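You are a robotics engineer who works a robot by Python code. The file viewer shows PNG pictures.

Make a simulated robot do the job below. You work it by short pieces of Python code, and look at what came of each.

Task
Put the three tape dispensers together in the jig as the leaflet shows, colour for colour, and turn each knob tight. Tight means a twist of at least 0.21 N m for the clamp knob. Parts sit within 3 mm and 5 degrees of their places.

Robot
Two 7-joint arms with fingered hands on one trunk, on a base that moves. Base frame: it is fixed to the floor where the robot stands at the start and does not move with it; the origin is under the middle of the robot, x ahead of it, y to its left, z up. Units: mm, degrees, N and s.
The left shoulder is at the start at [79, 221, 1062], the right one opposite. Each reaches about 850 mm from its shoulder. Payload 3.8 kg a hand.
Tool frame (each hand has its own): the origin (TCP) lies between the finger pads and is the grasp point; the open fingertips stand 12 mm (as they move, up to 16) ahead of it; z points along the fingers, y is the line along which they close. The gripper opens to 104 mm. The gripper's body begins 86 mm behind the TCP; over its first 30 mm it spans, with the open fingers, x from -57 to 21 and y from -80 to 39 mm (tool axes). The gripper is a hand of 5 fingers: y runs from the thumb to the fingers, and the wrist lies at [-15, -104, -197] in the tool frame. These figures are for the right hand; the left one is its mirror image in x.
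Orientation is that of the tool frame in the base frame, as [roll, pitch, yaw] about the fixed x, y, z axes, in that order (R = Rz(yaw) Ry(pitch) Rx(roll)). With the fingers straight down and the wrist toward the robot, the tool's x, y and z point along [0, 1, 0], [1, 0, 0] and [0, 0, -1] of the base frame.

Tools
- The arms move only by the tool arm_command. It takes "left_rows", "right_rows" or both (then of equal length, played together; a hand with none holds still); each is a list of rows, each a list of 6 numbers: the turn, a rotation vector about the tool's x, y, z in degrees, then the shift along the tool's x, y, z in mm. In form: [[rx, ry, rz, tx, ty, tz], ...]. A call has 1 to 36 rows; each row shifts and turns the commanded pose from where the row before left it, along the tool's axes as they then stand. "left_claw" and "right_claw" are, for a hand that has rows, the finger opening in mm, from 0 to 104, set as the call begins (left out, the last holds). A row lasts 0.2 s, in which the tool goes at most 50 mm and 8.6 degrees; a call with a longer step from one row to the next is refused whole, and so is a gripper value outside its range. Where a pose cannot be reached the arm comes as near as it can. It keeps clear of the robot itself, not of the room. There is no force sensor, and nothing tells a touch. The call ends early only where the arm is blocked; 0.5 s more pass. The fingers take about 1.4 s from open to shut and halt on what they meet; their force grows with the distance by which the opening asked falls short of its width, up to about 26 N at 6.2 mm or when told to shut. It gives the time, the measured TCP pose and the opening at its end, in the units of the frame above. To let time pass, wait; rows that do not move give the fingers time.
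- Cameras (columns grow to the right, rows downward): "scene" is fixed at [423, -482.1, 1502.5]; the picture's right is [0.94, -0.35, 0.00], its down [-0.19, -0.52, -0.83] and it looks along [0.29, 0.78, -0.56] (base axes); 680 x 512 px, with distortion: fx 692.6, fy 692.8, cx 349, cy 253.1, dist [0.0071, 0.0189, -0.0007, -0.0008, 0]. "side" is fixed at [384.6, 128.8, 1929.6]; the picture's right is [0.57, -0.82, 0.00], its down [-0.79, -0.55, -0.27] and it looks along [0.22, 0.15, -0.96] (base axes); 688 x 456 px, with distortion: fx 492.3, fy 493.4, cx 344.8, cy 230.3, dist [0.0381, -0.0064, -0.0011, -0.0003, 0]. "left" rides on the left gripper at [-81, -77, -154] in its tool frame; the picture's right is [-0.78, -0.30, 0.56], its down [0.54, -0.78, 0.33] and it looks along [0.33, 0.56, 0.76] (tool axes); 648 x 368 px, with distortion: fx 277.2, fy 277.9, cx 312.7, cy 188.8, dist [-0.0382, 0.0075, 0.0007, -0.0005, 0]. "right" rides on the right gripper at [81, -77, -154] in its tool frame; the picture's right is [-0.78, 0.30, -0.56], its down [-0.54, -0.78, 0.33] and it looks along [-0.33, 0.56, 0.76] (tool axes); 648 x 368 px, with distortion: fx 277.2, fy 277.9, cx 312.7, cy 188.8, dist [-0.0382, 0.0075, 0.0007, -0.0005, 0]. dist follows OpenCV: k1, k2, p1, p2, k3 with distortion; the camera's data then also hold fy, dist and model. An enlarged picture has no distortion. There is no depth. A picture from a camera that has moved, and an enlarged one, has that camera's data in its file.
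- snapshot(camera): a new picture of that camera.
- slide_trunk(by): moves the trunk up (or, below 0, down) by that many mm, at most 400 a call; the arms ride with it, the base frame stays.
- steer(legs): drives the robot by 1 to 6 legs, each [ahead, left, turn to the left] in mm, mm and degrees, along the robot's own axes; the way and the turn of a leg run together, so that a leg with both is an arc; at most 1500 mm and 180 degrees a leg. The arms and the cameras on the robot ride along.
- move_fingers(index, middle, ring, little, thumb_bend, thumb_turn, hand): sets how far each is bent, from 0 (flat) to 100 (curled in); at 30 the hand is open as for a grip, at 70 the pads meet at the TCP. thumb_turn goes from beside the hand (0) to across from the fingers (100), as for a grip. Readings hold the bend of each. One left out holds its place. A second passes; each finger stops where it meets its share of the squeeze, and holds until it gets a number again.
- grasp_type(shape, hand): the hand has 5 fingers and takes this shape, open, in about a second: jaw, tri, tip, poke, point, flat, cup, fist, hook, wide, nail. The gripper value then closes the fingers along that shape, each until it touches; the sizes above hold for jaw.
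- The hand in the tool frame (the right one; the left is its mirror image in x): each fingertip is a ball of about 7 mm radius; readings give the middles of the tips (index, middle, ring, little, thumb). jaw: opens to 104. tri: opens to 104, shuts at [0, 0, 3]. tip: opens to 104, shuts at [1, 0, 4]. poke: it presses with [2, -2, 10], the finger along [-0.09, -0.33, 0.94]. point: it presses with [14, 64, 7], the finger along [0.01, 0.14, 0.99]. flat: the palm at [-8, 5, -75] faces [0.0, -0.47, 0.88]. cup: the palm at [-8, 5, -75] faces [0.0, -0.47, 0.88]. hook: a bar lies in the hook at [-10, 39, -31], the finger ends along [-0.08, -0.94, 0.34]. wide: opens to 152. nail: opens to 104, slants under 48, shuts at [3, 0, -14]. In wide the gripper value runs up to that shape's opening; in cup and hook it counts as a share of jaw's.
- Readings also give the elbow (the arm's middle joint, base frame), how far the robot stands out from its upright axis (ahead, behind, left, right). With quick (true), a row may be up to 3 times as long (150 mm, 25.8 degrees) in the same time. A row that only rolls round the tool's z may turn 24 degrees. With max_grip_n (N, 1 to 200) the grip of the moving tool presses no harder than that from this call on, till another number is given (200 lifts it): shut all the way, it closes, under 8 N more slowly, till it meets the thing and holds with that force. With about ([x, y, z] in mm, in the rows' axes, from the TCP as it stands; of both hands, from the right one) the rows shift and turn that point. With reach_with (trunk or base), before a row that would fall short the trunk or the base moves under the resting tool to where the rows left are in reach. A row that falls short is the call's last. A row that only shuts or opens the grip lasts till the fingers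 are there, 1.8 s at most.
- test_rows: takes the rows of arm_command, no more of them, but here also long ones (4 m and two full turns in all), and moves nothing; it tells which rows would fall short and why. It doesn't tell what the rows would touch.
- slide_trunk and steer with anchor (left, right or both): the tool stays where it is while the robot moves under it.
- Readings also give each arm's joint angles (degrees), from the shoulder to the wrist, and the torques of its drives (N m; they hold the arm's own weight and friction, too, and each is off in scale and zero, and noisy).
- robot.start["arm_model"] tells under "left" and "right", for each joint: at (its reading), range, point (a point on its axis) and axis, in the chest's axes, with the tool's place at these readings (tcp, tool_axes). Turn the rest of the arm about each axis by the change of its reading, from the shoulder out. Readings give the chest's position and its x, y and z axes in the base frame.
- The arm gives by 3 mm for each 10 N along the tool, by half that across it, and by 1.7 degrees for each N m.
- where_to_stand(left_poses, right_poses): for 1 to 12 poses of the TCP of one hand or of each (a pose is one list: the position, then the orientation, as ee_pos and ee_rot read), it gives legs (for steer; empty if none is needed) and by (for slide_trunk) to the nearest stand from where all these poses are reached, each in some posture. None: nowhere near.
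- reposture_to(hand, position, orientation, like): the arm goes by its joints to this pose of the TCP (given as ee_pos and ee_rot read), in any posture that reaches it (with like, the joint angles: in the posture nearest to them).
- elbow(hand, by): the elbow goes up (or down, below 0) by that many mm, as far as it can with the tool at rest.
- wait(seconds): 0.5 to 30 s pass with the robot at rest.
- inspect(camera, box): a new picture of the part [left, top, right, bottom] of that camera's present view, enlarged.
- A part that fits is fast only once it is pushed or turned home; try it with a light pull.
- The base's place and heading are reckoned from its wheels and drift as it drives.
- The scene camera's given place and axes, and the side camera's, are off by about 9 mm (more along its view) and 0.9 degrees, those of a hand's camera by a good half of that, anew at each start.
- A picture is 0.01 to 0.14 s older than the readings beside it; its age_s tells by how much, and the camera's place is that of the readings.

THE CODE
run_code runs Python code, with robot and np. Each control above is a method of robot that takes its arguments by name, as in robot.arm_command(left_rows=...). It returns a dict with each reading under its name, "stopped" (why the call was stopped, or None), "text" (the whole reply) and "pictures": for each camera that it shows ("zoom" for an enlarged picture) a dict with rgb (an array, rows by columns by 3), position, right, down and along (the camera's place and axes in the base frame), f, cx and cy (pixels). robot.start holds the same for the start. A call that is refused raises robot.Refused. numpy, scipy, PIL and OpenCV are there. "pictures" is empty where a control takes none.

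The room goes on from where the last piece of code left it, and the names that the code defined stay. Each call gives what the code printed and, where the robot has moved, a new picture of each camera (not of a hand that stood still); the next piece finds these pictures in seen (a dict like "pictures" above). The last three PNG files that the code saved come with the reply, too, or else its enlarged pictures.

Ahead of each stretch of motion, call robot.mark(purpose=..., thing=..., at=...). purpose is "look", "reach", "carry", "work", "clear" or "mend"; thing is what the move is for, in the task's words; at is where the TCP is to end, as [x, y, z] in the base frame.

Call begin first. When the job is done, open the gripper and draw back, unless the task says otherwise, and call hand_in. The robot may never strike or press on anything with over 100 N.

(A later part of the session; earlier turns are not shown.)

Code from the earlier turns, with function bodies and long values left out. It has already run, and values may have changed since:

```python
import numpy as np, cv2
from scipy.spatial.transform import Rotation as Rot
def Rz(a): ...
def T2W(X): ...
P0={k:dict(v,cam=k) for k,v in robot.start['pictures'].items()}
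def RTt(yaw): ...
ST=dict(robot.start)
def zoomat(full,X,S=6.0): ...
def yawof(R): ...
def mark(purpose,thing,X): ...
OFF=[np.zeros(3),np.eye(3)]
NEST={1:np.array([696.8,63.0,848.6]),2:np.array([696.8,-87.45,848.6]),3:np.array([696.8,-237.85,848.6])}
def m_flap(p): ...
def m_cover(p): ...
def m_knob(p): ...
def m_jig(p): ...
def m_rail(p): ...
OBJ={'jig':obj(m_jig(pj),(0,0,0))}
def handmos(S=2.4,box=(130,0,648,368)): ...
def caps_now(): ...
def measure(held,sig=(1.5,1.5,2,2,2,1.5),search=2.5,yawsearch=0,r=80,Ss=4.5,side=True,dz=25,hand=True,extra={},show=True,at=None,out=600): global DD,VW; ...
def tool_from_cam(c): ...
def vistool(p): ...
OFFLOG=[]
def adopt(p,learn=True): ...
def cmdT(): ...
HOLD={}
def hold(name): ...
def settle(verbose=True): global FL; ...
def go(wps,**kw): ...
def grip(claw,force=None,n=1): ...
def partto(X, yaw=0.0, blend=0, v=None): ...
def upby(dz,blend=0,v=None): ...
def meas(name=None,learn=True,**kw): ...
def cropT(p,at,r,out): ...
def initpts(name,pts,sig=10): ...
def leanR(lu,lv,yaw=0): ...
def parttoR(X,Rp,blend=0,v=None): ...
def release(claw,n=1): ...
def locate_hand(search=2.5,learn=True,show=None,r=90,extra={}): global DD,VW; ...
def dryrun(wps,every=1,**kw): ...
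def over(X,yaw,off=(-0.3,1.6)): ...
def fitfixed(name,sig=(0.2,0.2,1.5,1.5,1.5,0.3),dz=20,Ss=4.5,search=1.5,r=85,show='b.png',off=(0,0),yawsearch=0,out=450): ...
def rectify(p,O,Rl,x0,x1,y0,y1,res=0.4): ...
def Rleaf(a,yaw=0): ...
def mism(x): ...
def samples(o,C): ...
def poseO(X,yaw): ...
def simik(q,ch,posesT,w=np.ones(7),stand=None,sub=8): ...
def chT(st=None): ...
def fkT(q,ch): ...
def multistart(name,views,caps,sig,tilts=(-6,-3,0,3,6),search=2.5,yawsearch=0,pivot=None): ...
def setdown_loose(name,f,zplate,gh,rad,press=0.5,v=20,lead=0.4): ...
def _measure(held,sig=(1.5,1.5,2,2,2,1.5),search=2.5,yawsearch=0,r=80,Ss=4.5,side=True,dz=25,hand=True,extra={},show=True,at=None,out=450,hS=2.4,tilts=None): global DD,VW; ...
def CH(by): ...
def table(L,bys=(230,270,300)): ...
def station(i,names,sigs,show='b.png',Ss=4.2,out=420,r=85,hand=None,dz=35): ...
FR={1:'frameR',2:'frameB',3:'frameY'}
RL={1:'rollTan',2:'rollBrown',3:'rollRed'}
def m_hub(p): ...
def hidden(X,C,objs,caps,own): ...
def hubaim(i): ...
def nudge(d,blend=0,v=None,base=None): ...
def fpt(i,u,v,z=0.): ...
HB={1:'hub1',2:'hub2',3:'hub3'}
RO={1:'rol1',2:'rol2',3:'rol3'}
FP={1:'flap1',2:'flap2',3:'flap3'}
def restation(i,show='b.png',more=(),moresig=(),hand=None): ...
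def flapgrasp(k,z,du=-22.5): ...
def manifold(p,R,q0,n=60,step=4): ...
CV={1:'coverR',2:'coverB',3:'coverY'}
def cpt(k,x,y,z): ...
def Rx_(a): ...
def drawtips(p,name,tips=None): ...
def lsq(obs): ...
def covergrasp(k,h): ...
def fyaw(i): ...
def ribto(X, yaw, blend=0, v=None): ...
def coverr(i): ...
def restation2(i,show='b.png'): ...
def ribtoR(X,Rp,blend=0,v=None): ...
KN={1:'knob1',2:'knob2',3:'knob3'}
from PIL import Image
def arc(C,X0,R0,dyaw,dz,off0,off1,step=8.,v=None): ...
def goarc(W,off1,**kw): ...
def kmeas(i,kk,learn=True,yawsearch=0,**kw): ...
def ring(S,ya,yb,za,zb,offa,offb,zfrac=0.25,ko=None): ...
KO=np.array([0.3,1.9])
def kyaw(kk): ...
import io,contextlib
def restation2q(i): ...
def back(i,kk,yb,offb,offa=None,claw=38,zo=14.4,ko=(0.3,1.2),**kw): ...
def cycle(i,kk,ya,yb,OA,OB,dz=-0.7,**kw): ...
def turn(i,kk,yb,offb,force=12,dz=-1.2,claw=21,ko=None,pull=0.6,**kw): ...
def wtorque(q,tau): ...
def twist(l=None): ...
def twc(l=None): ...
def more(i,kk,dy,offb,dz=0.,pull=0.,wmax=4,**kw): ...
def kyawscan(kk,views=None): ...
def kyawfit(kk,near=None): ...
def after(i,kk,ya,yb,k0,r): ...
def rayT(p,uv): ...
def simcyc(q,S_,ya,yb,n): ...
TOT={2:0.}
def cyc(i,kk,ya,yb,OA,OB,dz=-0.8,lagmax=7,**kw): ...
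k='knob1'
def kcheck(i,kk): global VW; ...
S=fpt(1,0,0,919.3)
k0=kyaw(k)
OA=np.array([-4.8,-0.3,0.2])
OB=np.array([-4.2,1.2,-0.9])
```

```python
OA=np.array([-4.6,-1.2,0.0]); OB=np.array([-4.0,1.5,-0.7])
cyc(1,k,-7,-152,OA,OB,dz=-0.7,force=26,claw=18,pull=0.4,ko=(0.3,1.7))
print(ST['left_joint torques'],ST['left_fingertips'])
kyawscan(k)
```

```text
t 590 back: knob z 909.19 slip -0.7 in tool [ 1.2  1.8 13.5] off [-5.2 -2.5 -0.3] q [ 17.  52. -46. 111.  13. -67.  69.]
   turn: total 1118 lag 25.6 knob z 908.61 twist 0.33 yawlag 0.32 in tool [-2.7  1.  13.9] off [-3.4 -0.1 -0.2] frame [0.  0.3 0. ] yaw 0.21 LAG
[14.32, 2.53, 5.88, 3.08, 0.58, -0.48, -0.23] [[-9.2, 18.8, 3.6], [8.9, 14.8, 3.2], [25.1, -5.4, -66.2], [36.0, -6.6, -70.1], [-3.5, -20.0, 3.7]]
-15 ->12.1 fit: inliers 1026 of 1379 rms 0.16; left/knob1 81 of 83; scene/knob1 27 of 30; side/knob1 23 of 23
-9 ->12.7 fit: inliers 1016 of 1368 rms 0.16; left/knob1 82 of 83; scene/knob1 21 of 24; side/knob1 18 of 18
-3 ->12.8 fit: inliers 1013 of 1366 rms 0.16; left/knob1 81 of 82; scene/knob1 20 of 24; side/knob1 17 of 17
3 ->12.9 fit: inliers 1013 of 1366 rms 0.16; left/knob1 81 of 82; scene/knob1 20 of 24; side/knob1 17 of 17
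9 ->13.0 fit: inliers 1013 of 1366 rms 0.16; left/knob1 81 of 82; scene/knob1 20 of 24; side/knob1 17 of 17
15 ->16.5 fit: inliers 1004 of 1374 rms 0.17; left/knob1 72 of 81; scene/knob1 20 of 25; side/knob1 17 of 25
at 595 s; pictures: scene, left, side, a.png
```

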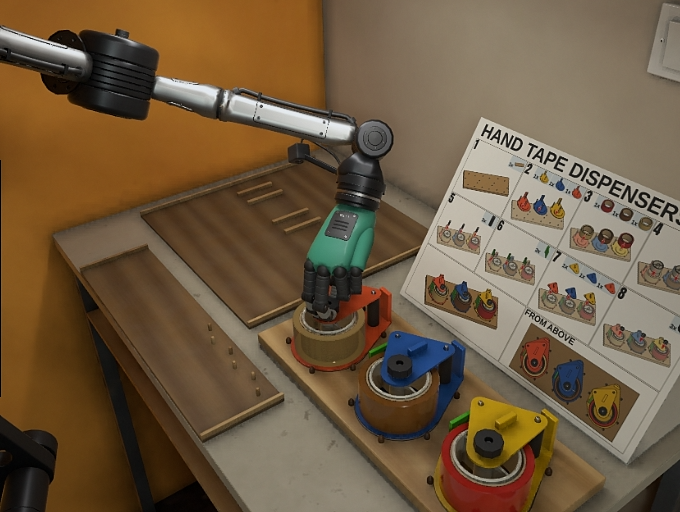

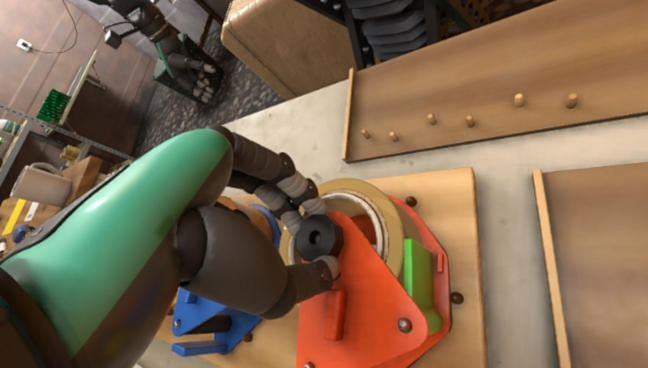

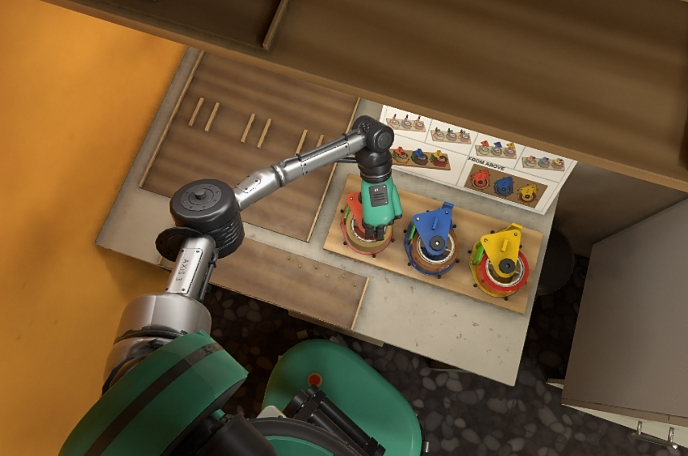

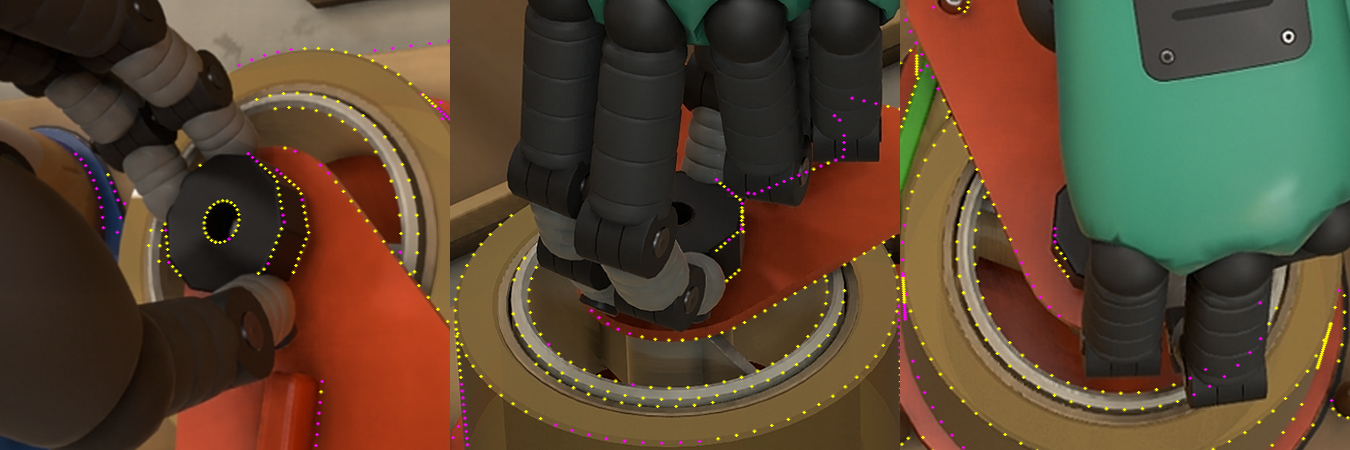

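```python
def moveall(i,d,dy):
    c=OBJ[FR[i]]['t'].copy(); Q=Rz(dy)
    for n in (FR[i],RL[i],HB[i],RO[i],FP[i],CV[i],KN[i]):
        o=OBJ[n]; o['t']=c+Q@(o['t']-c)+np.r_[d,0]; o['R']=Q@o['R']
print(KN)
sv={n:(OBJ[n]['t'].copy(),OBJ[n]['R'].copy()) for n in OBJ}
for d,dy in [((0,0),0),((0,1.4),-2.8),((-1,0.5),-2),((1,0.5),-2)]:
    for n in sv: OBJ[n]['t'],OBJ[n]['R']=sv[n][0].copy(),sv[n][1].copy()
    moveall(1,np.array(d,float),dy); b=io.StringIO()
    with contextlib.redirect_stdout(b): restation2(1,show=None); b.truncate(0); b.seek(0); restation2(1,show=None)
    print(d,dy,b.getvalue().split('\n')[0]); print('    frame',np.round(OBJ[FR[1]]['t']-NEST[1],2),round(fyaw(1),2),'cover',np.round(OBJ[CV[1]]['t']-NEST[1],2),round(kyaw(CV[1]),2))
for n in sv: OBJ[n]['t'],OBJ[n]['R']=sv[n][0].copy(),sv[n][1].copy()
```

```text
{1: 'knob1', 2: 'knob2', 3: 'knob3'}
(0, 0) 0 fit: inliers 1057 of 1303 rms 0.16; scene/frameR 40 of 87; scene/rollTan 111 of 143; scene/hub1 54 of 58; scene/rol1 54 of 54; scene/coverR 66 of 83; side/frameR 51 of 56; side/rollTan 106 of 129; side/hub1 43 of 51; side/flap1 52 of 52; side/coverR 46 of 46
    frame [ 0.04  0.44 -0.08] 0.12 cover [ 0.05  1.62 54.96] -2.92
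(0, 1.4) -2.8 fit: inliers 1043 of 1314 rms 0.16; scene/frameR 84 of 86; scene/rollTan 103 of 147; scene/hub1 56 of 59; scene/rol1 54 of 54; scene/coverR 41 of 72; side/frameR 51 of 53; side/rollTan 99 of 129; side/hub1 45 of 52; side/flap1 34 of 43; side/coverR 43 of 43
    frame [-0.61  0.83  0.01] -2.33 cover [-0.12  1.96 57.11] -3.38
(-1, 0.5) -2 fit: inliers 1060 of 1298 rms 0.16; scene/frameR 78 of 85; scene/rollTan 109 of 142; scene/hub1 53 of 56; scene/rol1 53 of 53; scene/coverR 60 of 77; side/frameR 49 of 55; side/rollTan 104 of 127; side/hub1 44 of 51; side/flap1 48 of 51; side/coverR 39 of 39
    frame [-0.09  0.56 -0.05] -1.75 cover [-0.    1.62 54.98] -2.97
(1, 0.5) -2 fit: inliers 1057 of 1289 rms 0.16; scene/frameR 77 of 85; scene/rollTan 110 of 142; scene/hub1 54 of 58; scene/rol1 53 of 53; scene/coverR 61 of 79; side/frameR 50 of 55; side/rollTan 106 of 128; side/hub1 44 of 51; side/flap1 34 of 41; side/coverR 40 of 40
    frame [-0.05  0.54 -0.1 ] -1.7 cover [ 0.16  1.7  54.76] -2.95
at 595 s; pictures: 3142_zoom.png, 3143_zoom.png, 3144_zoom.png
```

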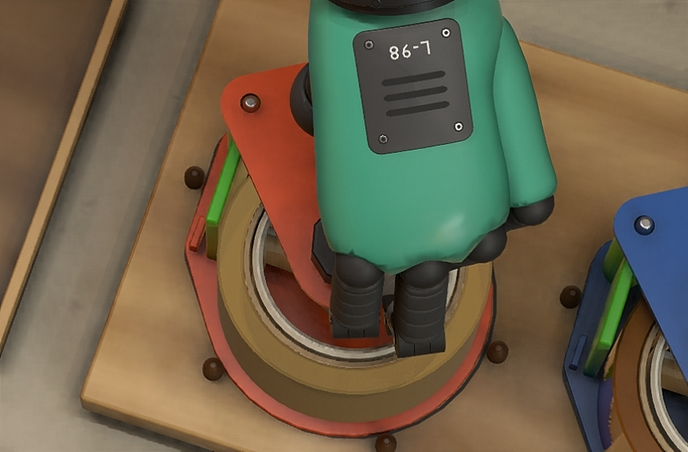

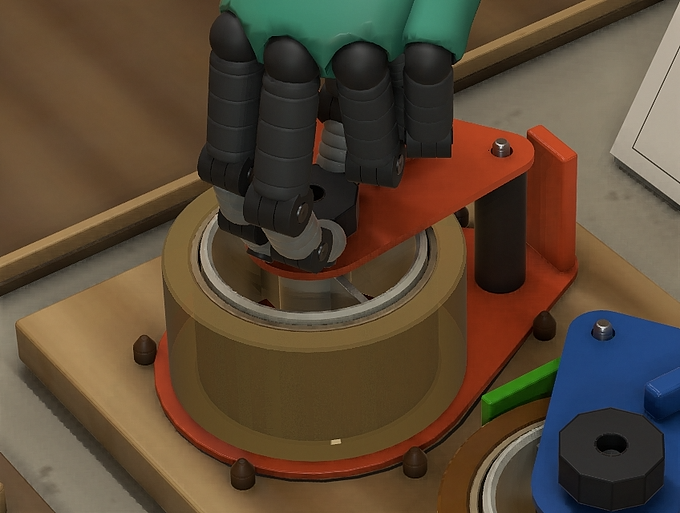

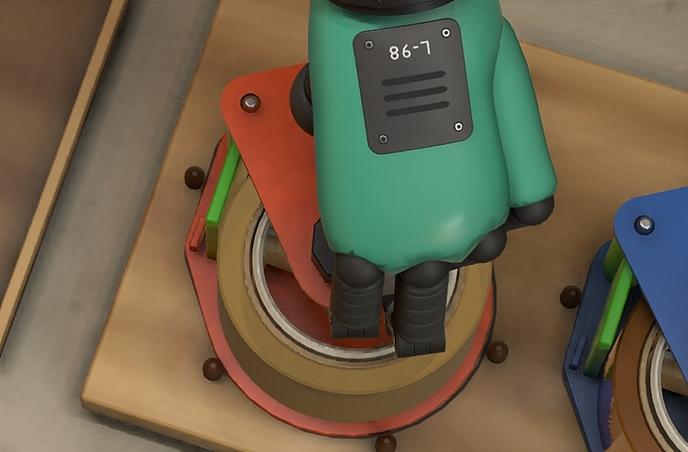

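```python
moveall(1,np.array([-0.4,0.5]),-2.3)
OBJ[k]['t']=sv[k][0].copy(); OBJ[k]['R']=Rz(12.6)
for n in (RL[1],HB[1],RO[1],FP[1],CV[1]): OBJ[n]['t'],OBJ[n]['R']=sv[n][0].copy(),sv[n][1].copy()
restation2q(1)
OFF[1]=Rot.from_rotvec(np.radians([-0.1,0.05,-0.25])).as_matrix()
X,R=cmdT(); S=fpt(1,0,0,919.3); print(X,yawof(R),S,over(S,yawof(R),KO))
dryrun([(over([S[0],S[1],X[2]],y,KO),y) for y in (-156,-161)])
k0=kyaw(k); o0=OFF[0].copy()
W=ring(S,yawof(R),yawof(R)-8,X[2],X[2],o0,o0,ko=(-1.2,1.4))
r=goarc(W,o0,wmax=4,acc=20); after(1,k,yawof(R),yawof(R)-8,k0,r); print('twist %.2f'%twist(),'yaw lag',OFFLOG[-1][3])
TOT[1]+=(k0-kyaw(k)+180)%360-180; print(TOT)
```

```text
frame [696.04  63.79 850.38] yaw -2.33 cover [696.71  64.44 905.46]
[698.54  61.77 922.46] -152.1045274118877 [696.04  63.79 919.3 ] [697.58  64.94 919.3 ]
every row is in reach
rows 4 t 596.7 meas-cmd [-2.22 -2.84 -0.22] [0.18 0.01 0.34] gap 21.9 q [52.8, 36.6, -65.3, 58.0, 96.2, -94.5, -121.9] elbow [443.6, 411.6, 1214.3]
   expected tool [697.77  63.14 922.46] yaw -160.10 | camera data - exp [ 1.05 -2.21 -1.  ] reading - exp [ 0.36 -3.01  0.03]
   torques [13.63, 3.38, 4.71, 2.57, 0.21, -1.19, -0.23] elbowT [ 545.  267. 1213.]
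frame [696.09  63.9  850.39] yaw -2.42 cover [696.72  64.68 905.35]
fit: inliers 1119 of 1393 rms 0.17; left/knob1 88 of 89; scene/knob1 33 of 41; side/knob1 3 of 3
   knob1 t [696.27  64.   908.68] yaw 4.63 lean [ 0.07 -0.2 ] moved [0.2  0.07 0.03 0.19 0.1  0.07] sd [0.6  0.75 1.28 0.19 0.18 0.19]
   cam [-0.03  0.01  0.01  0.05  0.1   0.01] sd [0.06 0.07 0.04 0.26 0.2  0.25]
vision tool [698.05  62.32 922.6 ] yaw -159.42 tilt [0.2  0.18] off [-2.91 -0.76 -0.1 ] [ 0.13 -0.09  0.44]
knob-stud [  0.19   0.1  -10.62] z 908.68 in tool [-2.18  1.14 13.92]
   knob yaw 4.6 score 0.94 [np.float64(4.4), np.float64(4.6), np.float64(4.7)]
turned: hand -7.3 knob -8.0 tips [[-9.2, 18.8, 3.6], [8.9, 14.8, 3.2]] [-0.9, -21.0, 2.7]
twist 0.47 yaw lag [ 0.13 -0.09  0.44]
{2: np.float64(1122.7422706820234), 1: np.float64(1126.4716699876114)}
at 597 s; pictures: scene, left, side, a.png
```

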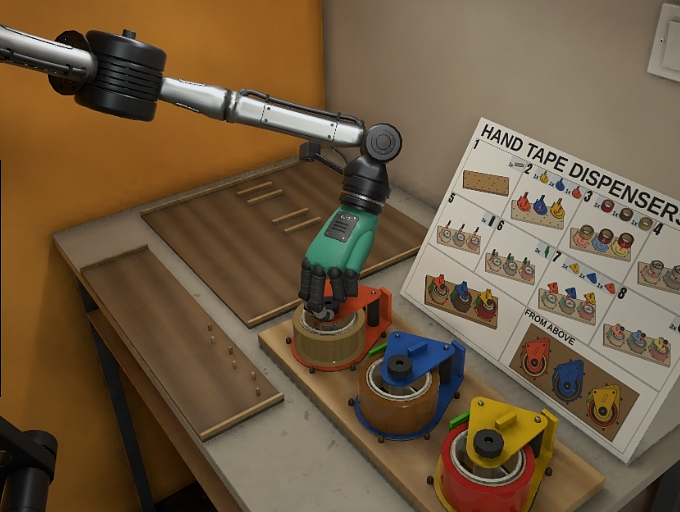

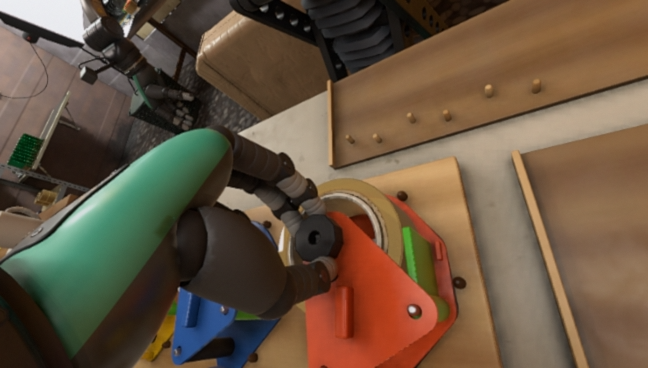

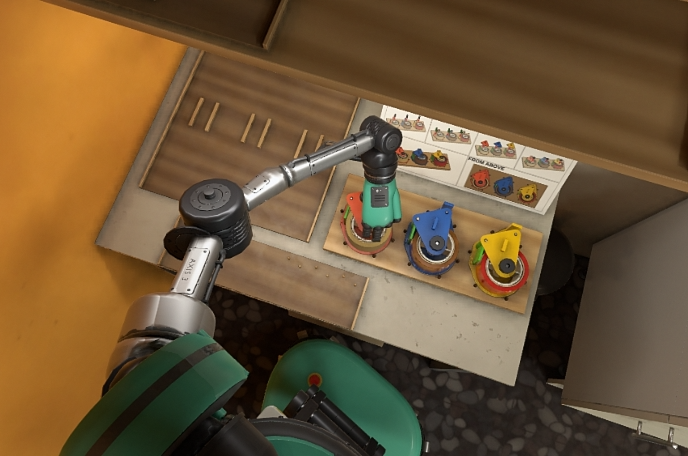

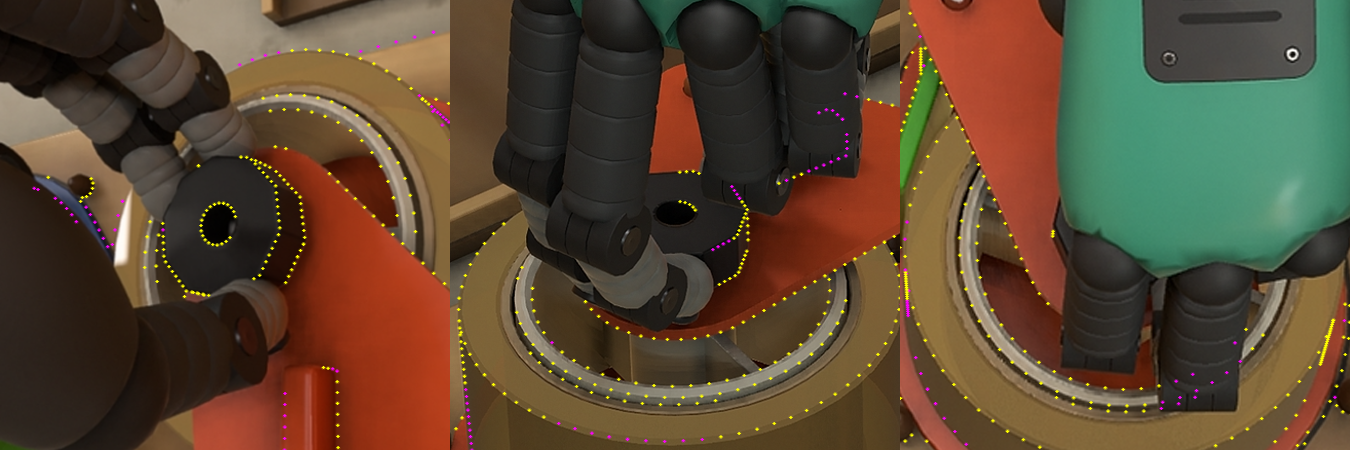

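```python
OFF[1]=Rot.from_rotvec(np.radians([0,0,-0.2])).as_matrix()
X,R=cmdT(); ya=yawof(R); S=fpt(1,0,0,919.3); print(X,ya)
OFF0=OFF[0].copy()
for end,ye in [((600,250,1020),-120),((620,260,1020),-130),((620,240,1030),-140)]:
    P_=[(over([S[0],S[1],922.6],ya+8,(-1,1.3)),ya+8),(over([S[0],S[1],950],ya+18,KO),ya+18),(np.array([685,85,985.]),ya+22),(np.array(end,float),ye)]
    dryrun(P_)
    o=simik(ST['left_joint angles'],chT(),[(a,RTt(b)) for a,b in P_]); print(np.round(o[-1][0]),np.round(o[-1][1]),np.round(o[-1][2:],1))
```

```text
[698.05  62.32 922.6 ] -160.05457146262364
every row is in reach
[  29.   97.  -58.  107.  130.  -65. -105.] [ 413.  472. 1377.] [   0.1   29.3 1240.3  472.1]
every row is in reach
[  32.   91.  -55.  100.  124.  -76. -110.] [ 429.  465. 1349.] [   0.1   28.9 1240.2  465.1]
every row is in reach
[  36.   86.  -54.  100.  119.  -84. -111.] [ 442.  457. 1331.] [   0.1   28.6 1240.3  456.6]
at 597 s; pictures: scene, side
```

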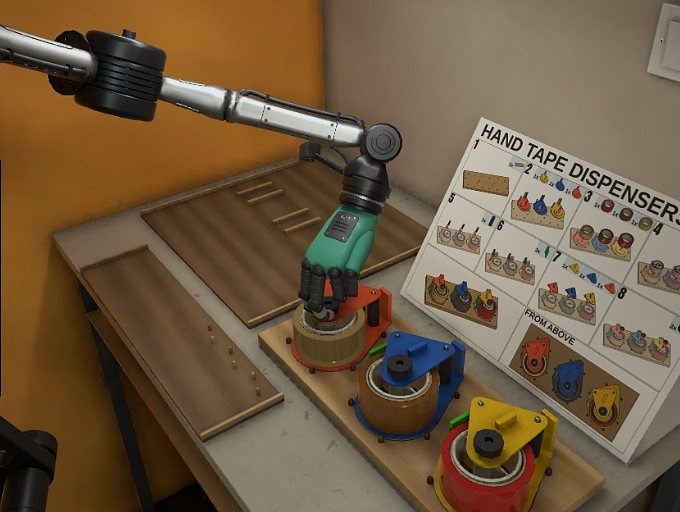

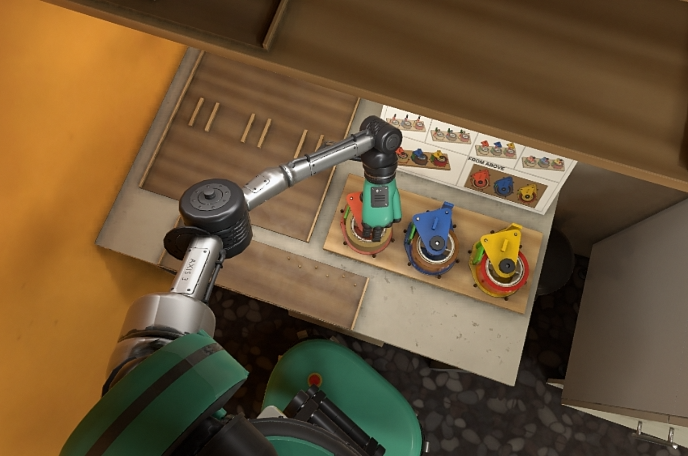

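```python
mark('clear','clamp knob',np.array([620,240,1005.]))
OFF[0]=np.array([-3.3,0.0,-0.2])
go([(over([S[0],S[1],922.5],ya+8,(-1.0,1.3)),ya+8,0,30)])
OFF[0]=np.array([-3.9,1.2,-0.5])
go([(over([S[0],S[1],932],ya+16,(0,1.0)),ya+16,6,20),(over([S[0],S[1],950],ya+20,(0,1.0)),ya+20,0,30)],claw=35,grip=12,pre=1)
go([(np.array([680,95,980.]),ya+22,25,None),(np.array([620,240,1005.]),-135,0,None)],claw=80)
for i in (1,2,3):
    print('=== nest',i); restation2(i,show=None); restation2(i,show='st%d.png'%i); kcheck(i,KN[i])
```

```text
19] [ 0.3  -0.28 -0.41] gap 83.3 q [32.4, 85.5, -54.6, 99.6, 119.1, -77.9, -109.8] elbow [287.8, 564.8, 1327.3]
   elbowT [ 439.  458. 1326.]
   expected tool [ 620.  240. 1005.] yaw -135.00 | camera data - exp [-0.12 -1.93  0.56] reading - exp [ 0.39 -3.84  0.69]
=== nest 1
fit: inliers 1436 of 1759 rms 0.17; scene/frameR 86 of 89; scene/rollTan 110 of 145; scene/hub1 69 of 69; scene/rol1 54 of 54; scene/flap1 17 of 17; scene/coverR 106 of 138; side/frameR 99 of 115; side/rollTan 114 of 137; side/hub1 74 of 74; side/flap1 49 of 49; side/coverR 90 of 111
   frameR t [696.7   63.96 850.46] yaw -2.24 lean [0.07 0.11] moved [-0.01 -0.01  0.18  0.62  0.06  0.07] sd [0.09 0.09 0.13 0.12 0.13 0.14]
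   rollTan t [697.01  62.97 854.  ] yaw 0.00 lean [-0.77  0.49] moved [-0.03 -0.01  0.    0.41  0.14 -0.04] sd [0.13 0.14 0.01 0.13 0.1  0.14]
   hub1 t [696.86  63.63 856.03] yaw -90.03 lean [ 0.05 -0.1 ] moved [-0.01  0.01 -0.01  0.33  0.11  0.07] sd [0.16 0.18 0.49 0.19 0.16 0.14]
   rol1 t [772.63  61.45 852.81] yaw -34.99 lean [ 0.13 -0.14] moved [-0.01 -0.01  0.    0.3   0.23  0.03] sd [0.28 0.26 0.01 0.26 0.32 0.28]
   flap1 t [738.53 117.54 852.78] yaw 0.37 lean [0.12 0.21] moved [-0.11 -0.05  0.28  0.23  0.25 -0.18] sd [0.22 0.26 0.32 0.31 0.24 0.24]
   coverR t [697.19  65.1  905.04] yaw -2.82 lean [0.15 0.16] moved [-0.14 -0.11 -0.02  0.46  0.42 -0.3 ] sd [0.17 0.18 0.17 0.1  0.16 0.18]
fit: inliers 1435 of 1763 rms 0.17; scene/frameR 87 of 93; scene/rollTan 111 of 145; scene/hub1 69 of 69; scene/rol1 54 of 54; scene/flap1 17 of 17; scene/coverR 106 of 138; side/frameR 98 of 115; side/rollTan 116 of 136; side/hub1 74 of 74; side/flap1 49 of 49; side/coverR 87 of 111
   frameR t [696.72  63.95 850.49] yaw -2.23 lean [0.06 0.11] moved [-0.   -0.01  0.01  0.02 -0.01  0.03] sd [0.09 0.09 0.12 0.11 0.13 0.14]
   rollTan t [697.02  62.97 853.98] yaw 0.00 lean [-0.78  0.51] moved [-0.02 -0.01  0.    0.01 -0.01 -0.02] sd [0.13 0.14 0.01 0.13 0.1  0.14]
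   hub1 t [696.86  63.62 856.05] yaw -90.03 lean [ 0.05 -0.11] moved [ 0.   -0.01 -0.01  0.   -0.    0.02] sd [0.16 0.18 0.49 0.19 0.16 0.14]
   rol1 t [772.65  61.47 852.8 ] yaw -34.99 lean [ 0.11 -0.13] moved [-0.01 -0.02  0.    0.02  0.02 -0.  ] sd [0.28 0.26 0.01 0.26 0.32 0.28]
   flap1 t [738.55 117.55 852.74] yaw 0.43 lean [0.1  0.28] moved [-0.06 -0.02  0.05  0.03  0.   -0.04] sd [0.22 0.26 0.32 0.31 0.24 0.23]
   coverR t [697.19  65.14 904.99] yaw -2.84 lean [0.12 0.17] moved [-0.01 -0.02 -0.02  0.01  0.04 -0.05] sd [0.17 0.18 0.17 0.1  0.16 0.18]
frame [696.71  63.93 850.51] yaw -2.22 cover [697.2   65.15 904.98]
   knob yaw 5.7 score 0.96 [np.float64(5.3), np.float64(5.7), np.float64(5.9)]
   knob yaw 5.6 score 0.96 [np.float64(5.6), np.float64(5.7), np.float64(6.1)]
knob1 yaw was 4.6 now 5.6 rel frame [ 0.23  0.4  58.13]
=== nest 2
fit: inliers 1655 of 1902 rms 0.16; scene/frameB 77 of 83; scene/rollBrown 119 of 146; scene/hub2 64 of 64; scene/rol2 38 of 38; scene/flap2 20 of 20; scene/coverB 115 of 141; side/frameB 71 of 86; side/rollBrown 115 of 149; side/hub2 71 of 73; side/flap2 61 of 62; side/coverB 89 of 142
   frameB t [697.94 -86.4  850.5 ] yaw -1.48 lean [0.09 0.12] moved [-0.01 -0.01  0.13  0.07 -0.18  0.05] sd [0.09 0.09 0.12 0.11 0.13 0.16]
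   rollBrown t [697.24 -86.76 853.93] yaw 0.00 lean [-0.44  0.85] moved [ 0.01 -0.01  0.   -0.   -0.    0.01] sd [0.14 0.14 0.01 0.12 0.12 0.15]
   hub2 t [697.63 -86.51 856.16] yaw -90.73 lean [ 0.12 -0.12] moved [-0.01 -0.01 -0.01  0.01 -0.03  0.  ] sd [0.16 0.18 0.49 0.19 0.16 0.15]
   rol2 t [774.03 -88.43 853.19] yaw -35.01 lean [ 0.3 -0.1] moved [-0.   -0.   -0.    0.07  0.04  0.01] sd [0.27 0.28 0.01 0.3  0.26 0.29]
   flap2 t [739.12 -32.35 853.15] yaw -0.58 lean [-0.    0.09] moved [-0.03  0.    0.04 -0.02 -0.01 -0.01] sd [0.2  0.24 0.22 0.19 0.13 0.22]
   coverB t [697.4  -85.32 905.16] yaw -2.58 lean [0.17 0.16] moved [-0.03 -0.02 -0.22 -0.01 -0.   -0.03] sd [0.19 0.17 0.13 0.1  0.11 0.17]
fit: inliers 1663 of 1908 rms 0.16; scene/frameB 76 of 83; scene/rollBrown 121 of 146; scene/hub2 64 of 64; scene/rol2 38 of 38; scene/flap2 20 of 20; scene/coverB 113 of 141; side/frameB 73 of 89; side/rollBrown 115 of 149; side/hub2 71 of 73; side/flap2 62 of 62; side/coverB 89 of 142
   frameB t [697.96 -86.43 850.53] yaw -1.46 lean [0.08 0.13] moved [-0.01 -0.02  0.02  0.02 -0.03  0.03] sd [0.09 0.09 0.12 0.11 0.13 0.16]
   rollBrown t [697.24 -86.76 853.93] yaw 0.00 lean [-0.44  0.84] moved [ 0. -0.  0.  0.  0.  0.] sd [0.14 0.14 0.01 0.12 0.12 0.15]
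   hub2 t [697.63 -86.52 856.16] yaw -90.75 lean [ 0.11 -0.11] moved [-0.01 -0.01 -0.01  0.01 -0.01  0.  ] sd [0.16 0.18 0.49 0.19 0.16 0.15]
   rol2 t [774.04 -88.43 853.19] yaw -35.01 lean [ 0.29 -0.09] moved [-0.01 -0.01 -0.    0.01 -0.   -0.  ] sd [0.27 0.28 0.01 0.29 0.26 0.29]
   flap2 t [739.12 -32.35 853.14] yaw -0.57 lean [0.  0.1] moved [-0.01  0.    0.01  0.    0.   -0.01] sd [0.2  0.24 0.22 0.19 0.13 0.23]
   coverB t [697.39 -85.31 905.16] yaw -2.59 lean [0.16 0.16] moved [ 0.   -0.   -0.01 -0.    0.    0.  ] sd [0.19 0.17 0.13 0.1  0.11 0.17]
frame [697.94 -86.42 850.55] yaw -1.48 cover [697.39 -85.31 905.15]
   knob yaw 14.9 score 0.85 [np.float64(14.9), np.float64(15.0), np.float64(15.1)]
   knob yaw 15.3 score 0.84 [np.float64(14.6), np.float64(15.2), np.float64(15.3)]
knob2 yaw was 15.0 now 15.3 rel frame [ 0.29  0.23 58.3 ]
=== nest 3
fit: inliers 1337 of 1500 rms 0.17; scene/frameY 65 of 65; scene/rollRed 109 of 137; scene/hub3 74 of 76; scene/rol3 24 of 24; scene/flap3 23 of 23; scene/coverY 110 of 121; side/frameY 71 of 86; side/rollRed 97 of 128; side/hub3 74 of 74; side/flap3 70 of 70; side/coverY 108 of 142
   frameY t [ 696.87 -236.13  850.75] yaw -2.44 lean [ 0.05 -0.02] moved [ 0.   -0.01 -0.01  0.01  0.01 -0.02] sd [0.09 0.09 0.12 0.12 0.16 0.18]
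   rollRed t [ 696.64 -237.51  854.07] yaw 0.00 lean [-0.39 -0.04] moved [-0.03 -0.    0.    0.   -0.04  0.01] sd [0.15 0.13 0.01 0.11 0.12 0.17]
   hub3 t [ 696.5  -235.82  856.66] yaw -89.70 lean [-0.07 -0.14] moved [-0.01 -0.02 -0.01  0.   -0.05  0.04] sd [0.17 0.18 0.49 0.19 0.16 0.16]
   rol3 t [ 772.95 -239.83  853.45] yaw -25.01 lean [0.22 0.02] moved [ 0.    0.    0.    0.01 -0.01  0.  ] sd [0.27 0.29 0.01 0.44 0.26 0.29]
   flap3 t [ 739.39 -183.78  853.16] yaw -2.73 lean [0.4  0.02] moved [ 0.03 -0.02 -0.03  0.   -0.02  0.01] sd [0.18 0.23 0.24 0.16 0.12 0.22]
   coverY t [ 696.64 -235.35  905.75] yaw -3.68 lean [0.47 0.23] moved [-0.09  0.    0.01  0.   -0.01  0.02] sd [0.22 0.22 0.12 0.1  0.1  0.23]
fit: inliers 1335 of 1496 rms 0.17; scene/frameY 65 of 65; scene/rollRed 107 of 137; scene/hub3 74 of 76; scene/rol3 24 of 24; scene/flap3 23 of 23; scene/coverY 111 of 121; side/frameY 70 of 85; side/rollRed 98 of 128; side/hub3 74 of 74; side/flap3 70 of 70; side/coverY 109 of 142
   frameY t [ 696.87 -236.12  850.73] yaw -2.45 lean [ 0.04 -0.02] moved [ 0.   -0.01 -0.01  0.    0.01 -0.02] sd [0.09 0.09 0.12 0.12 0.16 0.18]
   rollRed t [ 696.64 -237.53  854.09] yaw 0.00 lean [-0.39 -0.02] moved [-0.02 -0.01  0.    0.   -0.02  0.01] sd [0.15 0.13 0.01 0.11 0.12 0.17]
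   hub3 t [ 696.52 -235.84  856.68] yaw -89.71 lean [-0.1  -0.13] moved [-0.01 -0.02 -0.01  0.01 -0.02  0.03] sd [0.17 0.18 0.49 0.19 0.16 0.16]
   rol3 t [ 772.95 -239.83  853.45] yaw -25.01 lean [0.22 0.02] moved [-0. -0.  0. -0. -0. -0.] sd [0.27 0.29 0.01 0.44 0.26 0.29]
   flap3 t [ 739.4  -183.77  853.17] yaw -2.73 lean [0.39 0.01] moved [ 0.   -0.01  0.    0.01  0.    0.01] sd [0.18 0.23 0.24 0.16 0.12 0.22]
   coverY t [ 696.64 -235.34  905.75] yaw -3.68 lean [0.47 0.24] moved [-0.01 -0.   -0.   -0.    0.01  0.  ] sd [0.22 0.22 0.12 0.1  0.1  0.23]
frame [ 696.88 -236.13  850.71] yaw -2.44 cover [ 696.64 -235.34  905.74]
   knob yaw -12.2 score 0.97 [np.float64(-12.2), np.float64(-11.8), np.float64(-11.4)]
   knob yaw -11.8 score 0.97 [np.float64(-12.3), np.float64(-11.8), np.float64(-11.5)]
knob3 yaw was -11.8 now -11.8 rel frame [ 0.02  0.02 58.33]
at 602 s; pictures: scene, left, side, st1.png, st2.png, st3.png
```

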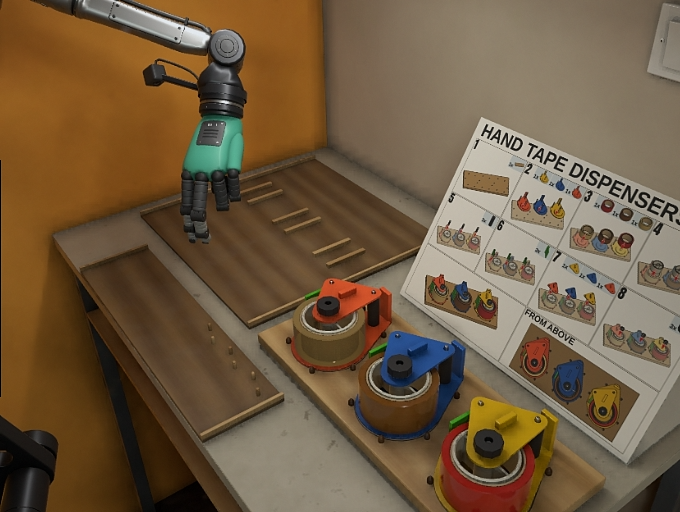

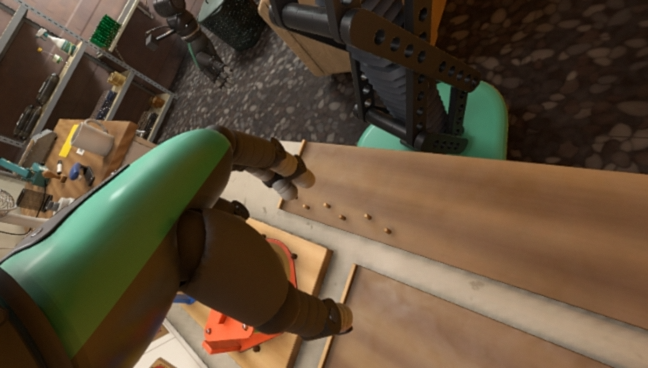

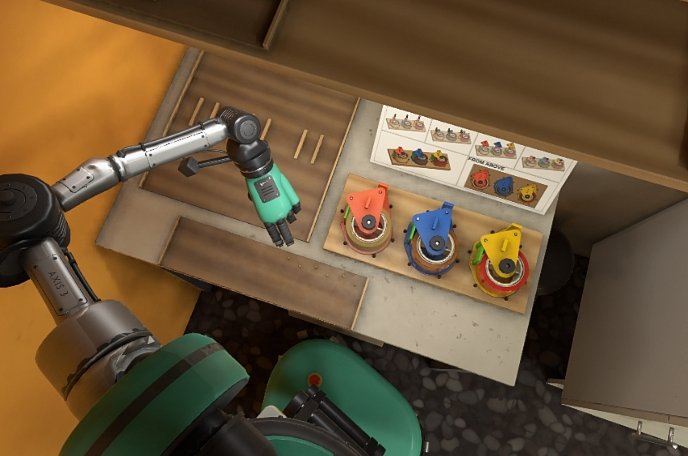

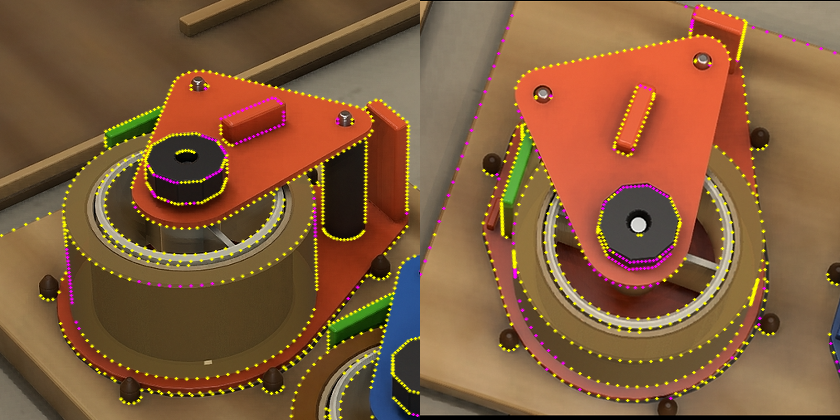

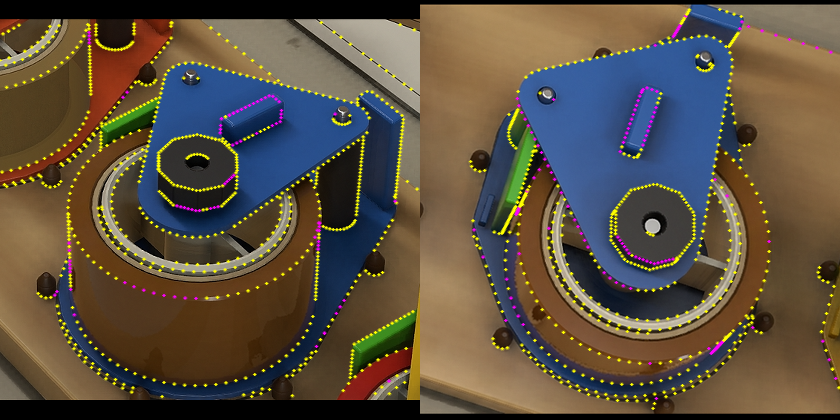

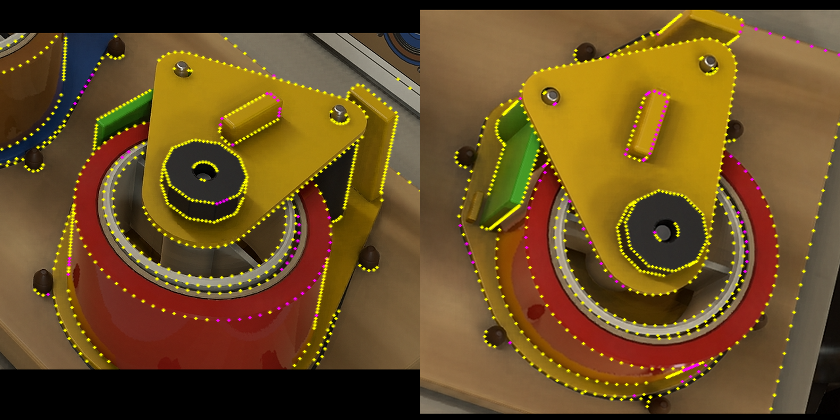

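```python
for p in OBJ[FR[3]]['prims']:
    H=p['H']; print(p['k'],np.round(H.mean(0),2),np.round(H.min(0),1),np.round(H.max(0),1),p.get('z0'),p.get('z1'))
print()
for n in (FP[3],CV[3]):
  for p in OBJ[n]['prims']:
    H=p['H']; print(n,p['k'],np.round(H.mean(0),2),np.round(H.min(0),1),np.round(H.max(0),1),p.get('z0'),p.get('z1'),p.get('z'))
print()
for p in OBJ['jig']['prims']:
    H=p['H']; print('jig',p['k'],np.round(H.mean(0),2),np.round((H.max(0)-H.min(0))/2,2),p.get('z0'),p.get('z1'))
Image.fromarray(zoomat(P0['side'],T2W(np.array([715,-160,880.])),3.2)['rgb']).save('a.png')
```

```text
prism [23.3   8.15] [-54.8 -54.8] [105.6  66.6] 0 2.8
prism [-0. -0.] [-6.9 -6.9] [6.9 6.9] 6.0 52.3
prism [-0. -0.] [-4. -4.] [4. 4.] 53.3 66.8
prism [75.99  0.  ] [73. -3.] [78.9  3. ] 2.8 60.3
prism [39.99 54.63] [37.  51.7] [43.  57.6] 2.8 60.3
prism [97.48  0.  ] [ 94.2 -10.3] [100.8  10.3] 2.8 52.349999999999994
prism [ 1.35 60.2 ] [-4.6 58.2] [ 7.3 62.2] 2.8 8.8

flap3 prism [-0. -0.] [-8. -8.] [8. 8.] 0 51.3 None
flap3 loop [ 0. -0.] [-3.4 -3.4] [3.4 3.4] None None 51.3
flap3 prism [-25.94   0.  ] [-44.9  -2.3] [-7.   2.3] 0 51.3 None
coverY prism [32.67 14.24] [-22.1 -22.1] [87.2 65.8] 0 2.9 None
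coverY loop [-0.  0.] [-4.4 -4.4] [4.4 4.4] None None 2.9
coverY loop [75.99 -0.  ] [72.4 -3.6] [79.6  3.6] None None 2.9
coverY loop [39.99 54.63] [36.4 51.1] [43.6 58.2] None None 2.9
coverY prism [41.38 16.34] [28.4 12.9] [54.4 19.8] 2.9 12.26 None

jig prism [720.73 -82.88] [ 94.35 229.8 ] 832 850.35
jig loop [719.95  71.13] [80.6  61.08] None None
jig loop [719.97 -79.27] [80.6  61.08] None None
jig loop [ 719.84 -229.83] [80.6  61.07] None None
jig prism [780.74  97.05] [4.04 4.04] 850.35 855.5500000000001
jig prism [767.68  31.13] [4.04 4.04] 850.35 855.5500000000001
jig prism [692.66   3.76] [4.04 4.04] 850.35 855.5500000000001
jig prism [645.35  32.6 ] [4.04 4.04] 850.35 855.5500000000001
jig prism [652.63 103.02] [4.04 4.04] 850.35 855.5500000000001
jig prism [721.84 133.42] [4.04 4.04] 850.35 855.5500000000001
jig prism [780.84 -53.42] [4.04 4.04] 850.35 855.5500000000001
jig prism [ 767.77 -119.23] [4.04 4.04] 850.35 855.5500000000001
jig prism [ 692.52 -146.76] [4.04 4.04] 850.35 855.5500000000001
jig prism [ 645.34 -117.87] [4.04 4.04] 850.35 855.5500000000001
jig prism [652.51 -47.46] [4.04 4.04] 850.35 855.5500000000001
jig prism [722.03 -17.  ] [4.04 4.04] 850.35 855.5500000000001
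jig prism [ 780.81 -203.83] [4.04 4.04] 850.35 855.5500000000001
jig prism [ 767.66 -269.66] [4.04 4.04] 850.35 855.5500000000001
jig prism [ 645.42 -268.26] [4.04 4.04] 850.35 855.5500000000001
jig prism [ 652.44 -197.99] [4.04 4.04] 850.35 855.5500000000001
jig prism [ 721.9  -167.37] [4.04 4.04] 850.35 855.5500000000001
jig prism [ 692.49 -297.16] [4.04 4.04] 850.35 855.5500000000001
at 602 s; pictures: a.png
```

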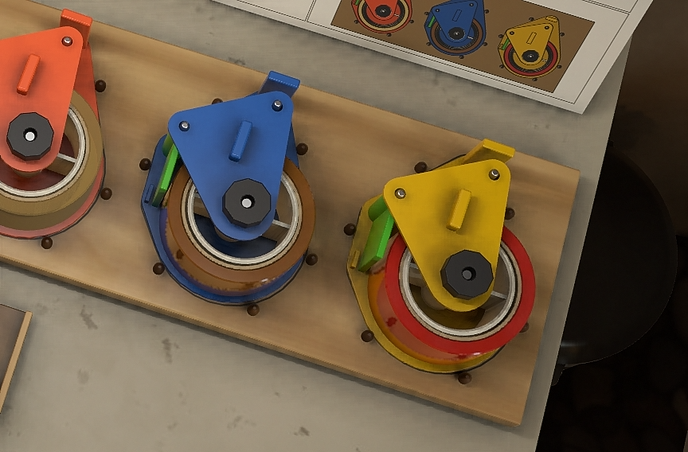

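```python
def report(i):
    f=OBJ[FR[i]]; fy=fyaw(i); print('nest',i)
    for nm,n,nom,pts in [('frame',FR[i],(0,0),[(0,0),(23,8)]),('roll',RL[i],(0,0),[(0,0)]),('hub',HB[i],(0,0),[(0,0)]),('roller',RO[i],(76,0),[(0,0)]),('flap',FP[i],(40,54.63),[(0,0),(-18,0)]),('cover',CV[i],(0,0),[(0,0),(33,16)]),('knob',KN[i],(0,0),[(0,0)])]:
        o=OBJ[n]; y=kyaw(n) if nm in('frame','flap','cover') else 0; s=''
        for p in pts:
            a=o['t'][:2]+Rz(y)[:2,:2]@np.array(p,float); b=np.array(nom)+p
            dj=a-(NEST[i][:2]+b); df=a-(f['t'][:2]+Rz(fy)[:2,:2]@b)
            s+=' | jig (%.1f,%.1f) %.2f frame %.2f'%(dj[0],dj[1],np.linalg.norm(dj),np.linalg.norm(df))
        print('  %-6s yaw %.1f'%(nm,y),s)
for i in (1,2,3): report(i)
# nest middles again, from the pegs and the frame outline
from scipy.optimize import minimize
H=OBJ[FR[3]]['prims'][0]['H']
def sd(P,H):
    E=np.roll(H,-1,0)-H; t=np.clip(((P-H)*E).sum(1)/(E*E).sum(1),0,1); return np.linalg.norm(H+t[:,None]*E-P,axis=1).min()
pegs=np.array([p['H'].mean(0) for p in OBJ['jig']['prims'][4:]])
for i in (1,2,3):
    pg=pegs[6*(i-1):6*i]
    g=lambda x:np.array([sd(Rz(-x[2])[:2,:2]@(p-x[:2]),H)-4.04 for p in pg])
    r=minimize(lambda x:np.var(g(x)),np.r_[NEST[i][:2],0],method='Nelder-Mead',options=dict(xatol=1e-3,fatol=1e-6,initial_simplex=np.r_[NEST[i][:2],0]+np.vstack([np.zeros(3),np.eye(3)])))
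    print(i,np.round(r.x-np.r_[NEST[i][:2],0],2),'gaps',np.round(g(r.x),2),'now',np.round(g(np.r_[OBJ[FR[i]]['t'][:2],fyaw(i)]),2))
```

```text
nest 1
  frame  yaw -2.2  | jig (0.1,1.0) 0.97 frame 0.00 | jig (0.4,0.1) 0.36 frame 0.00
  roll   yaw 0.0  | jig (0.4,-0.0) 0.38 frame 1.02
  hub    yaw 0.0  | jig (0.2,0.7) 0.69 frame 0.35
  roller yaw 0.0  | jig (0.0,-1.5) 1.50 frame 0.47
  flap   yaw 0.4  | jig (1.9,-0.1) 1.91 frame 0.60 | jig (1.9,-0.2) 1.92 frame 0.38
  cover  yaw -2.8  | jig (0.5,2.2) 2.25 frame 1.31 | jig (1.3,0.5) 1.40 frame 1.07
  knob   yaw 0.0  | jig (0.3,1.4) 1.40 frame 0.46
nest 2
  frame  yaw -1.5  | jig (1.3,1.0) 1.64 frame 0.00 | jig (1.5,0.4) 1.54 frame 0.00
  roll   yaw 0.0  | jig (0.6,0.7) 0.89 frame 0.78
  hub    yaw 0.0  | jig (1.0,0.9) 1.34 frame 0.32
  roller yaw 0.0  | jig (1.4,-1.0) 1.70 frame 0.14
  flap   yaw -0.6  | jig (2.5,0.5) 2.50 frame 0.53 | jig (2.5,0.6) 2.54 frame 0.30
  cover  yaw -2.6  | jig (0.7,2.1) 2.25 frame 1.24 | jig (1.4,0.6) 1.55 frame 0.53
  knob   yaw 0.0  | jig (1.6,1.2) 2.01 frame 0.37
nest 3
  frame  yaw -2.4  | jig (0.3,1.9) 1.89 frame 0.00 | jig (0.7,0.9) 1.09 frame 0.00
  roll   yaw 0.0  | jig (0.1,0.5) 0.47 frame 1.43
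  hub    yaw 0.0  | jig (-0.0,2.1) 2.13 frame 0.43
  roller yaw 0.0  | jig (0.4,-1.8) 1.88 frame 0.48
  flap   yaw -2.7  | jig (2.9,-0.4) 2.89 frame 0.57 | jig (2.9,0.4) 2.92 frame 0.49
  cover  yaw -3.7  | jig (0.1,2.6) 2.65 frame 0.82 | jig (1.1,0.5) 1.17 frame 0.09
  knob   yaw 0.0  | jig (0.4,1.9) 1.91 frame 0.03
1 [-0.23 -0.08 -0.1 ] gaps [0.75 0.64 0.58 0.69 0.69 0.49] now [ 1.09 -0.42  1.53  1.28  0.29  0.43]
2 [-0.26 -0.15 -0.02] gaps [0.78 0.66 0.64 0.68 0.76 0.5 ] now [-0.24 -0.21  1.92  2.49  1.22  0.05]
3 [-0.12  0.01 -0.01] gaps [0.73 0.64 0.63 0.75 0.52 0.66] now [ 0.6  -0.03  1.81 -0.08 -0.19  2.42]
at 602 s; pictures: none, as the robot has not moved
```

```python
k='knob3'; S=fpt(3,0,0,919.3); yp=-98
OFF[0]=np.array([-6.2,-0.8,-0.4]); OFF[1]=Rot.from_rotvec(np.radians([-0.1,0.05,-0.2])).as_matrix()
w=[(np.array([685,-190,975.]),yp-4,30,None),(over([S[0],S[1],942],yp,KO),yp,0,30)]
dryrun(w+[(over([S[0],S[1],923],yp,KO),yp)])
for o in simik(ST['left_joint angles'],chT(),[(a[0],RTt(a[1])) for a in w]): print(np.round(o[0]),np.round(o[1]),np.round(o[2:],1))
mark('mend','yellow tape dispenser',over([S[0],S[1],923],yp,KO))
go(w,claw=42)
kmeas(3,k)
```

```text
every row is in reach
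[ 55.  21. -65.  67.  83. -60. -48.] [ 547.  186. 1208.] [   0.1   37.5 1206.4  454.3]
[ 57.   9. -66.  49.  82. -55. -51.] [ 535.  127. 1207.] [   0.3   32.1 1206.2  178.4]
rows 14 t 605.8 meas-cmd [-6.72 -2.69 -0.51] [-0.    0.06 -0.41] gap 41.0 q [56.7, 8.7, -65.2, 48.9, 81.6, -55.0, -51.3] elbow [474.7, 270.8, 1206.6]
   elbowT [ 535.  123. 1206.]
   expected tool [ 696.84 -234.21  942.  ] yaw -98.00 | camera data - exp [-0.91 -0.24 -0.01] reading - exp [-1.03 -1.67 -0.11]
fit: inliers 1196 of 1419 rms 0.18; left/knob3 105 of 118; scene/knob3 75 of 75; side/knob3 88 of 93
   knob3 t [ 696.86 -236.2   909.18] yaw -11.66 lean [-0.25  0.36] moved [-0.36 -0.25  0.12 -0.02 -0.07  0.13] sd [0.49 0.49 0.85 0.14 0.12 0.13]
   cam [-0.04  0.02  0.02  0.02  0.13  0.04] sd [0.07 0.07 0.07 0.26 0.26 0.19]
vision tool [ 694.84 -234.99  942.8 ] yaw -98.21 tilt [-0.06 -0.02] off [-7.9  -2.12  0.4 ] [-0.13  0.11 -0.41]
knob-stud [ -0.02  -0.07 -10.12] z 909.18 in tool [ 2.21  0.89 33.62]
at 606 s; pictures: scene, left, side, a.png
```

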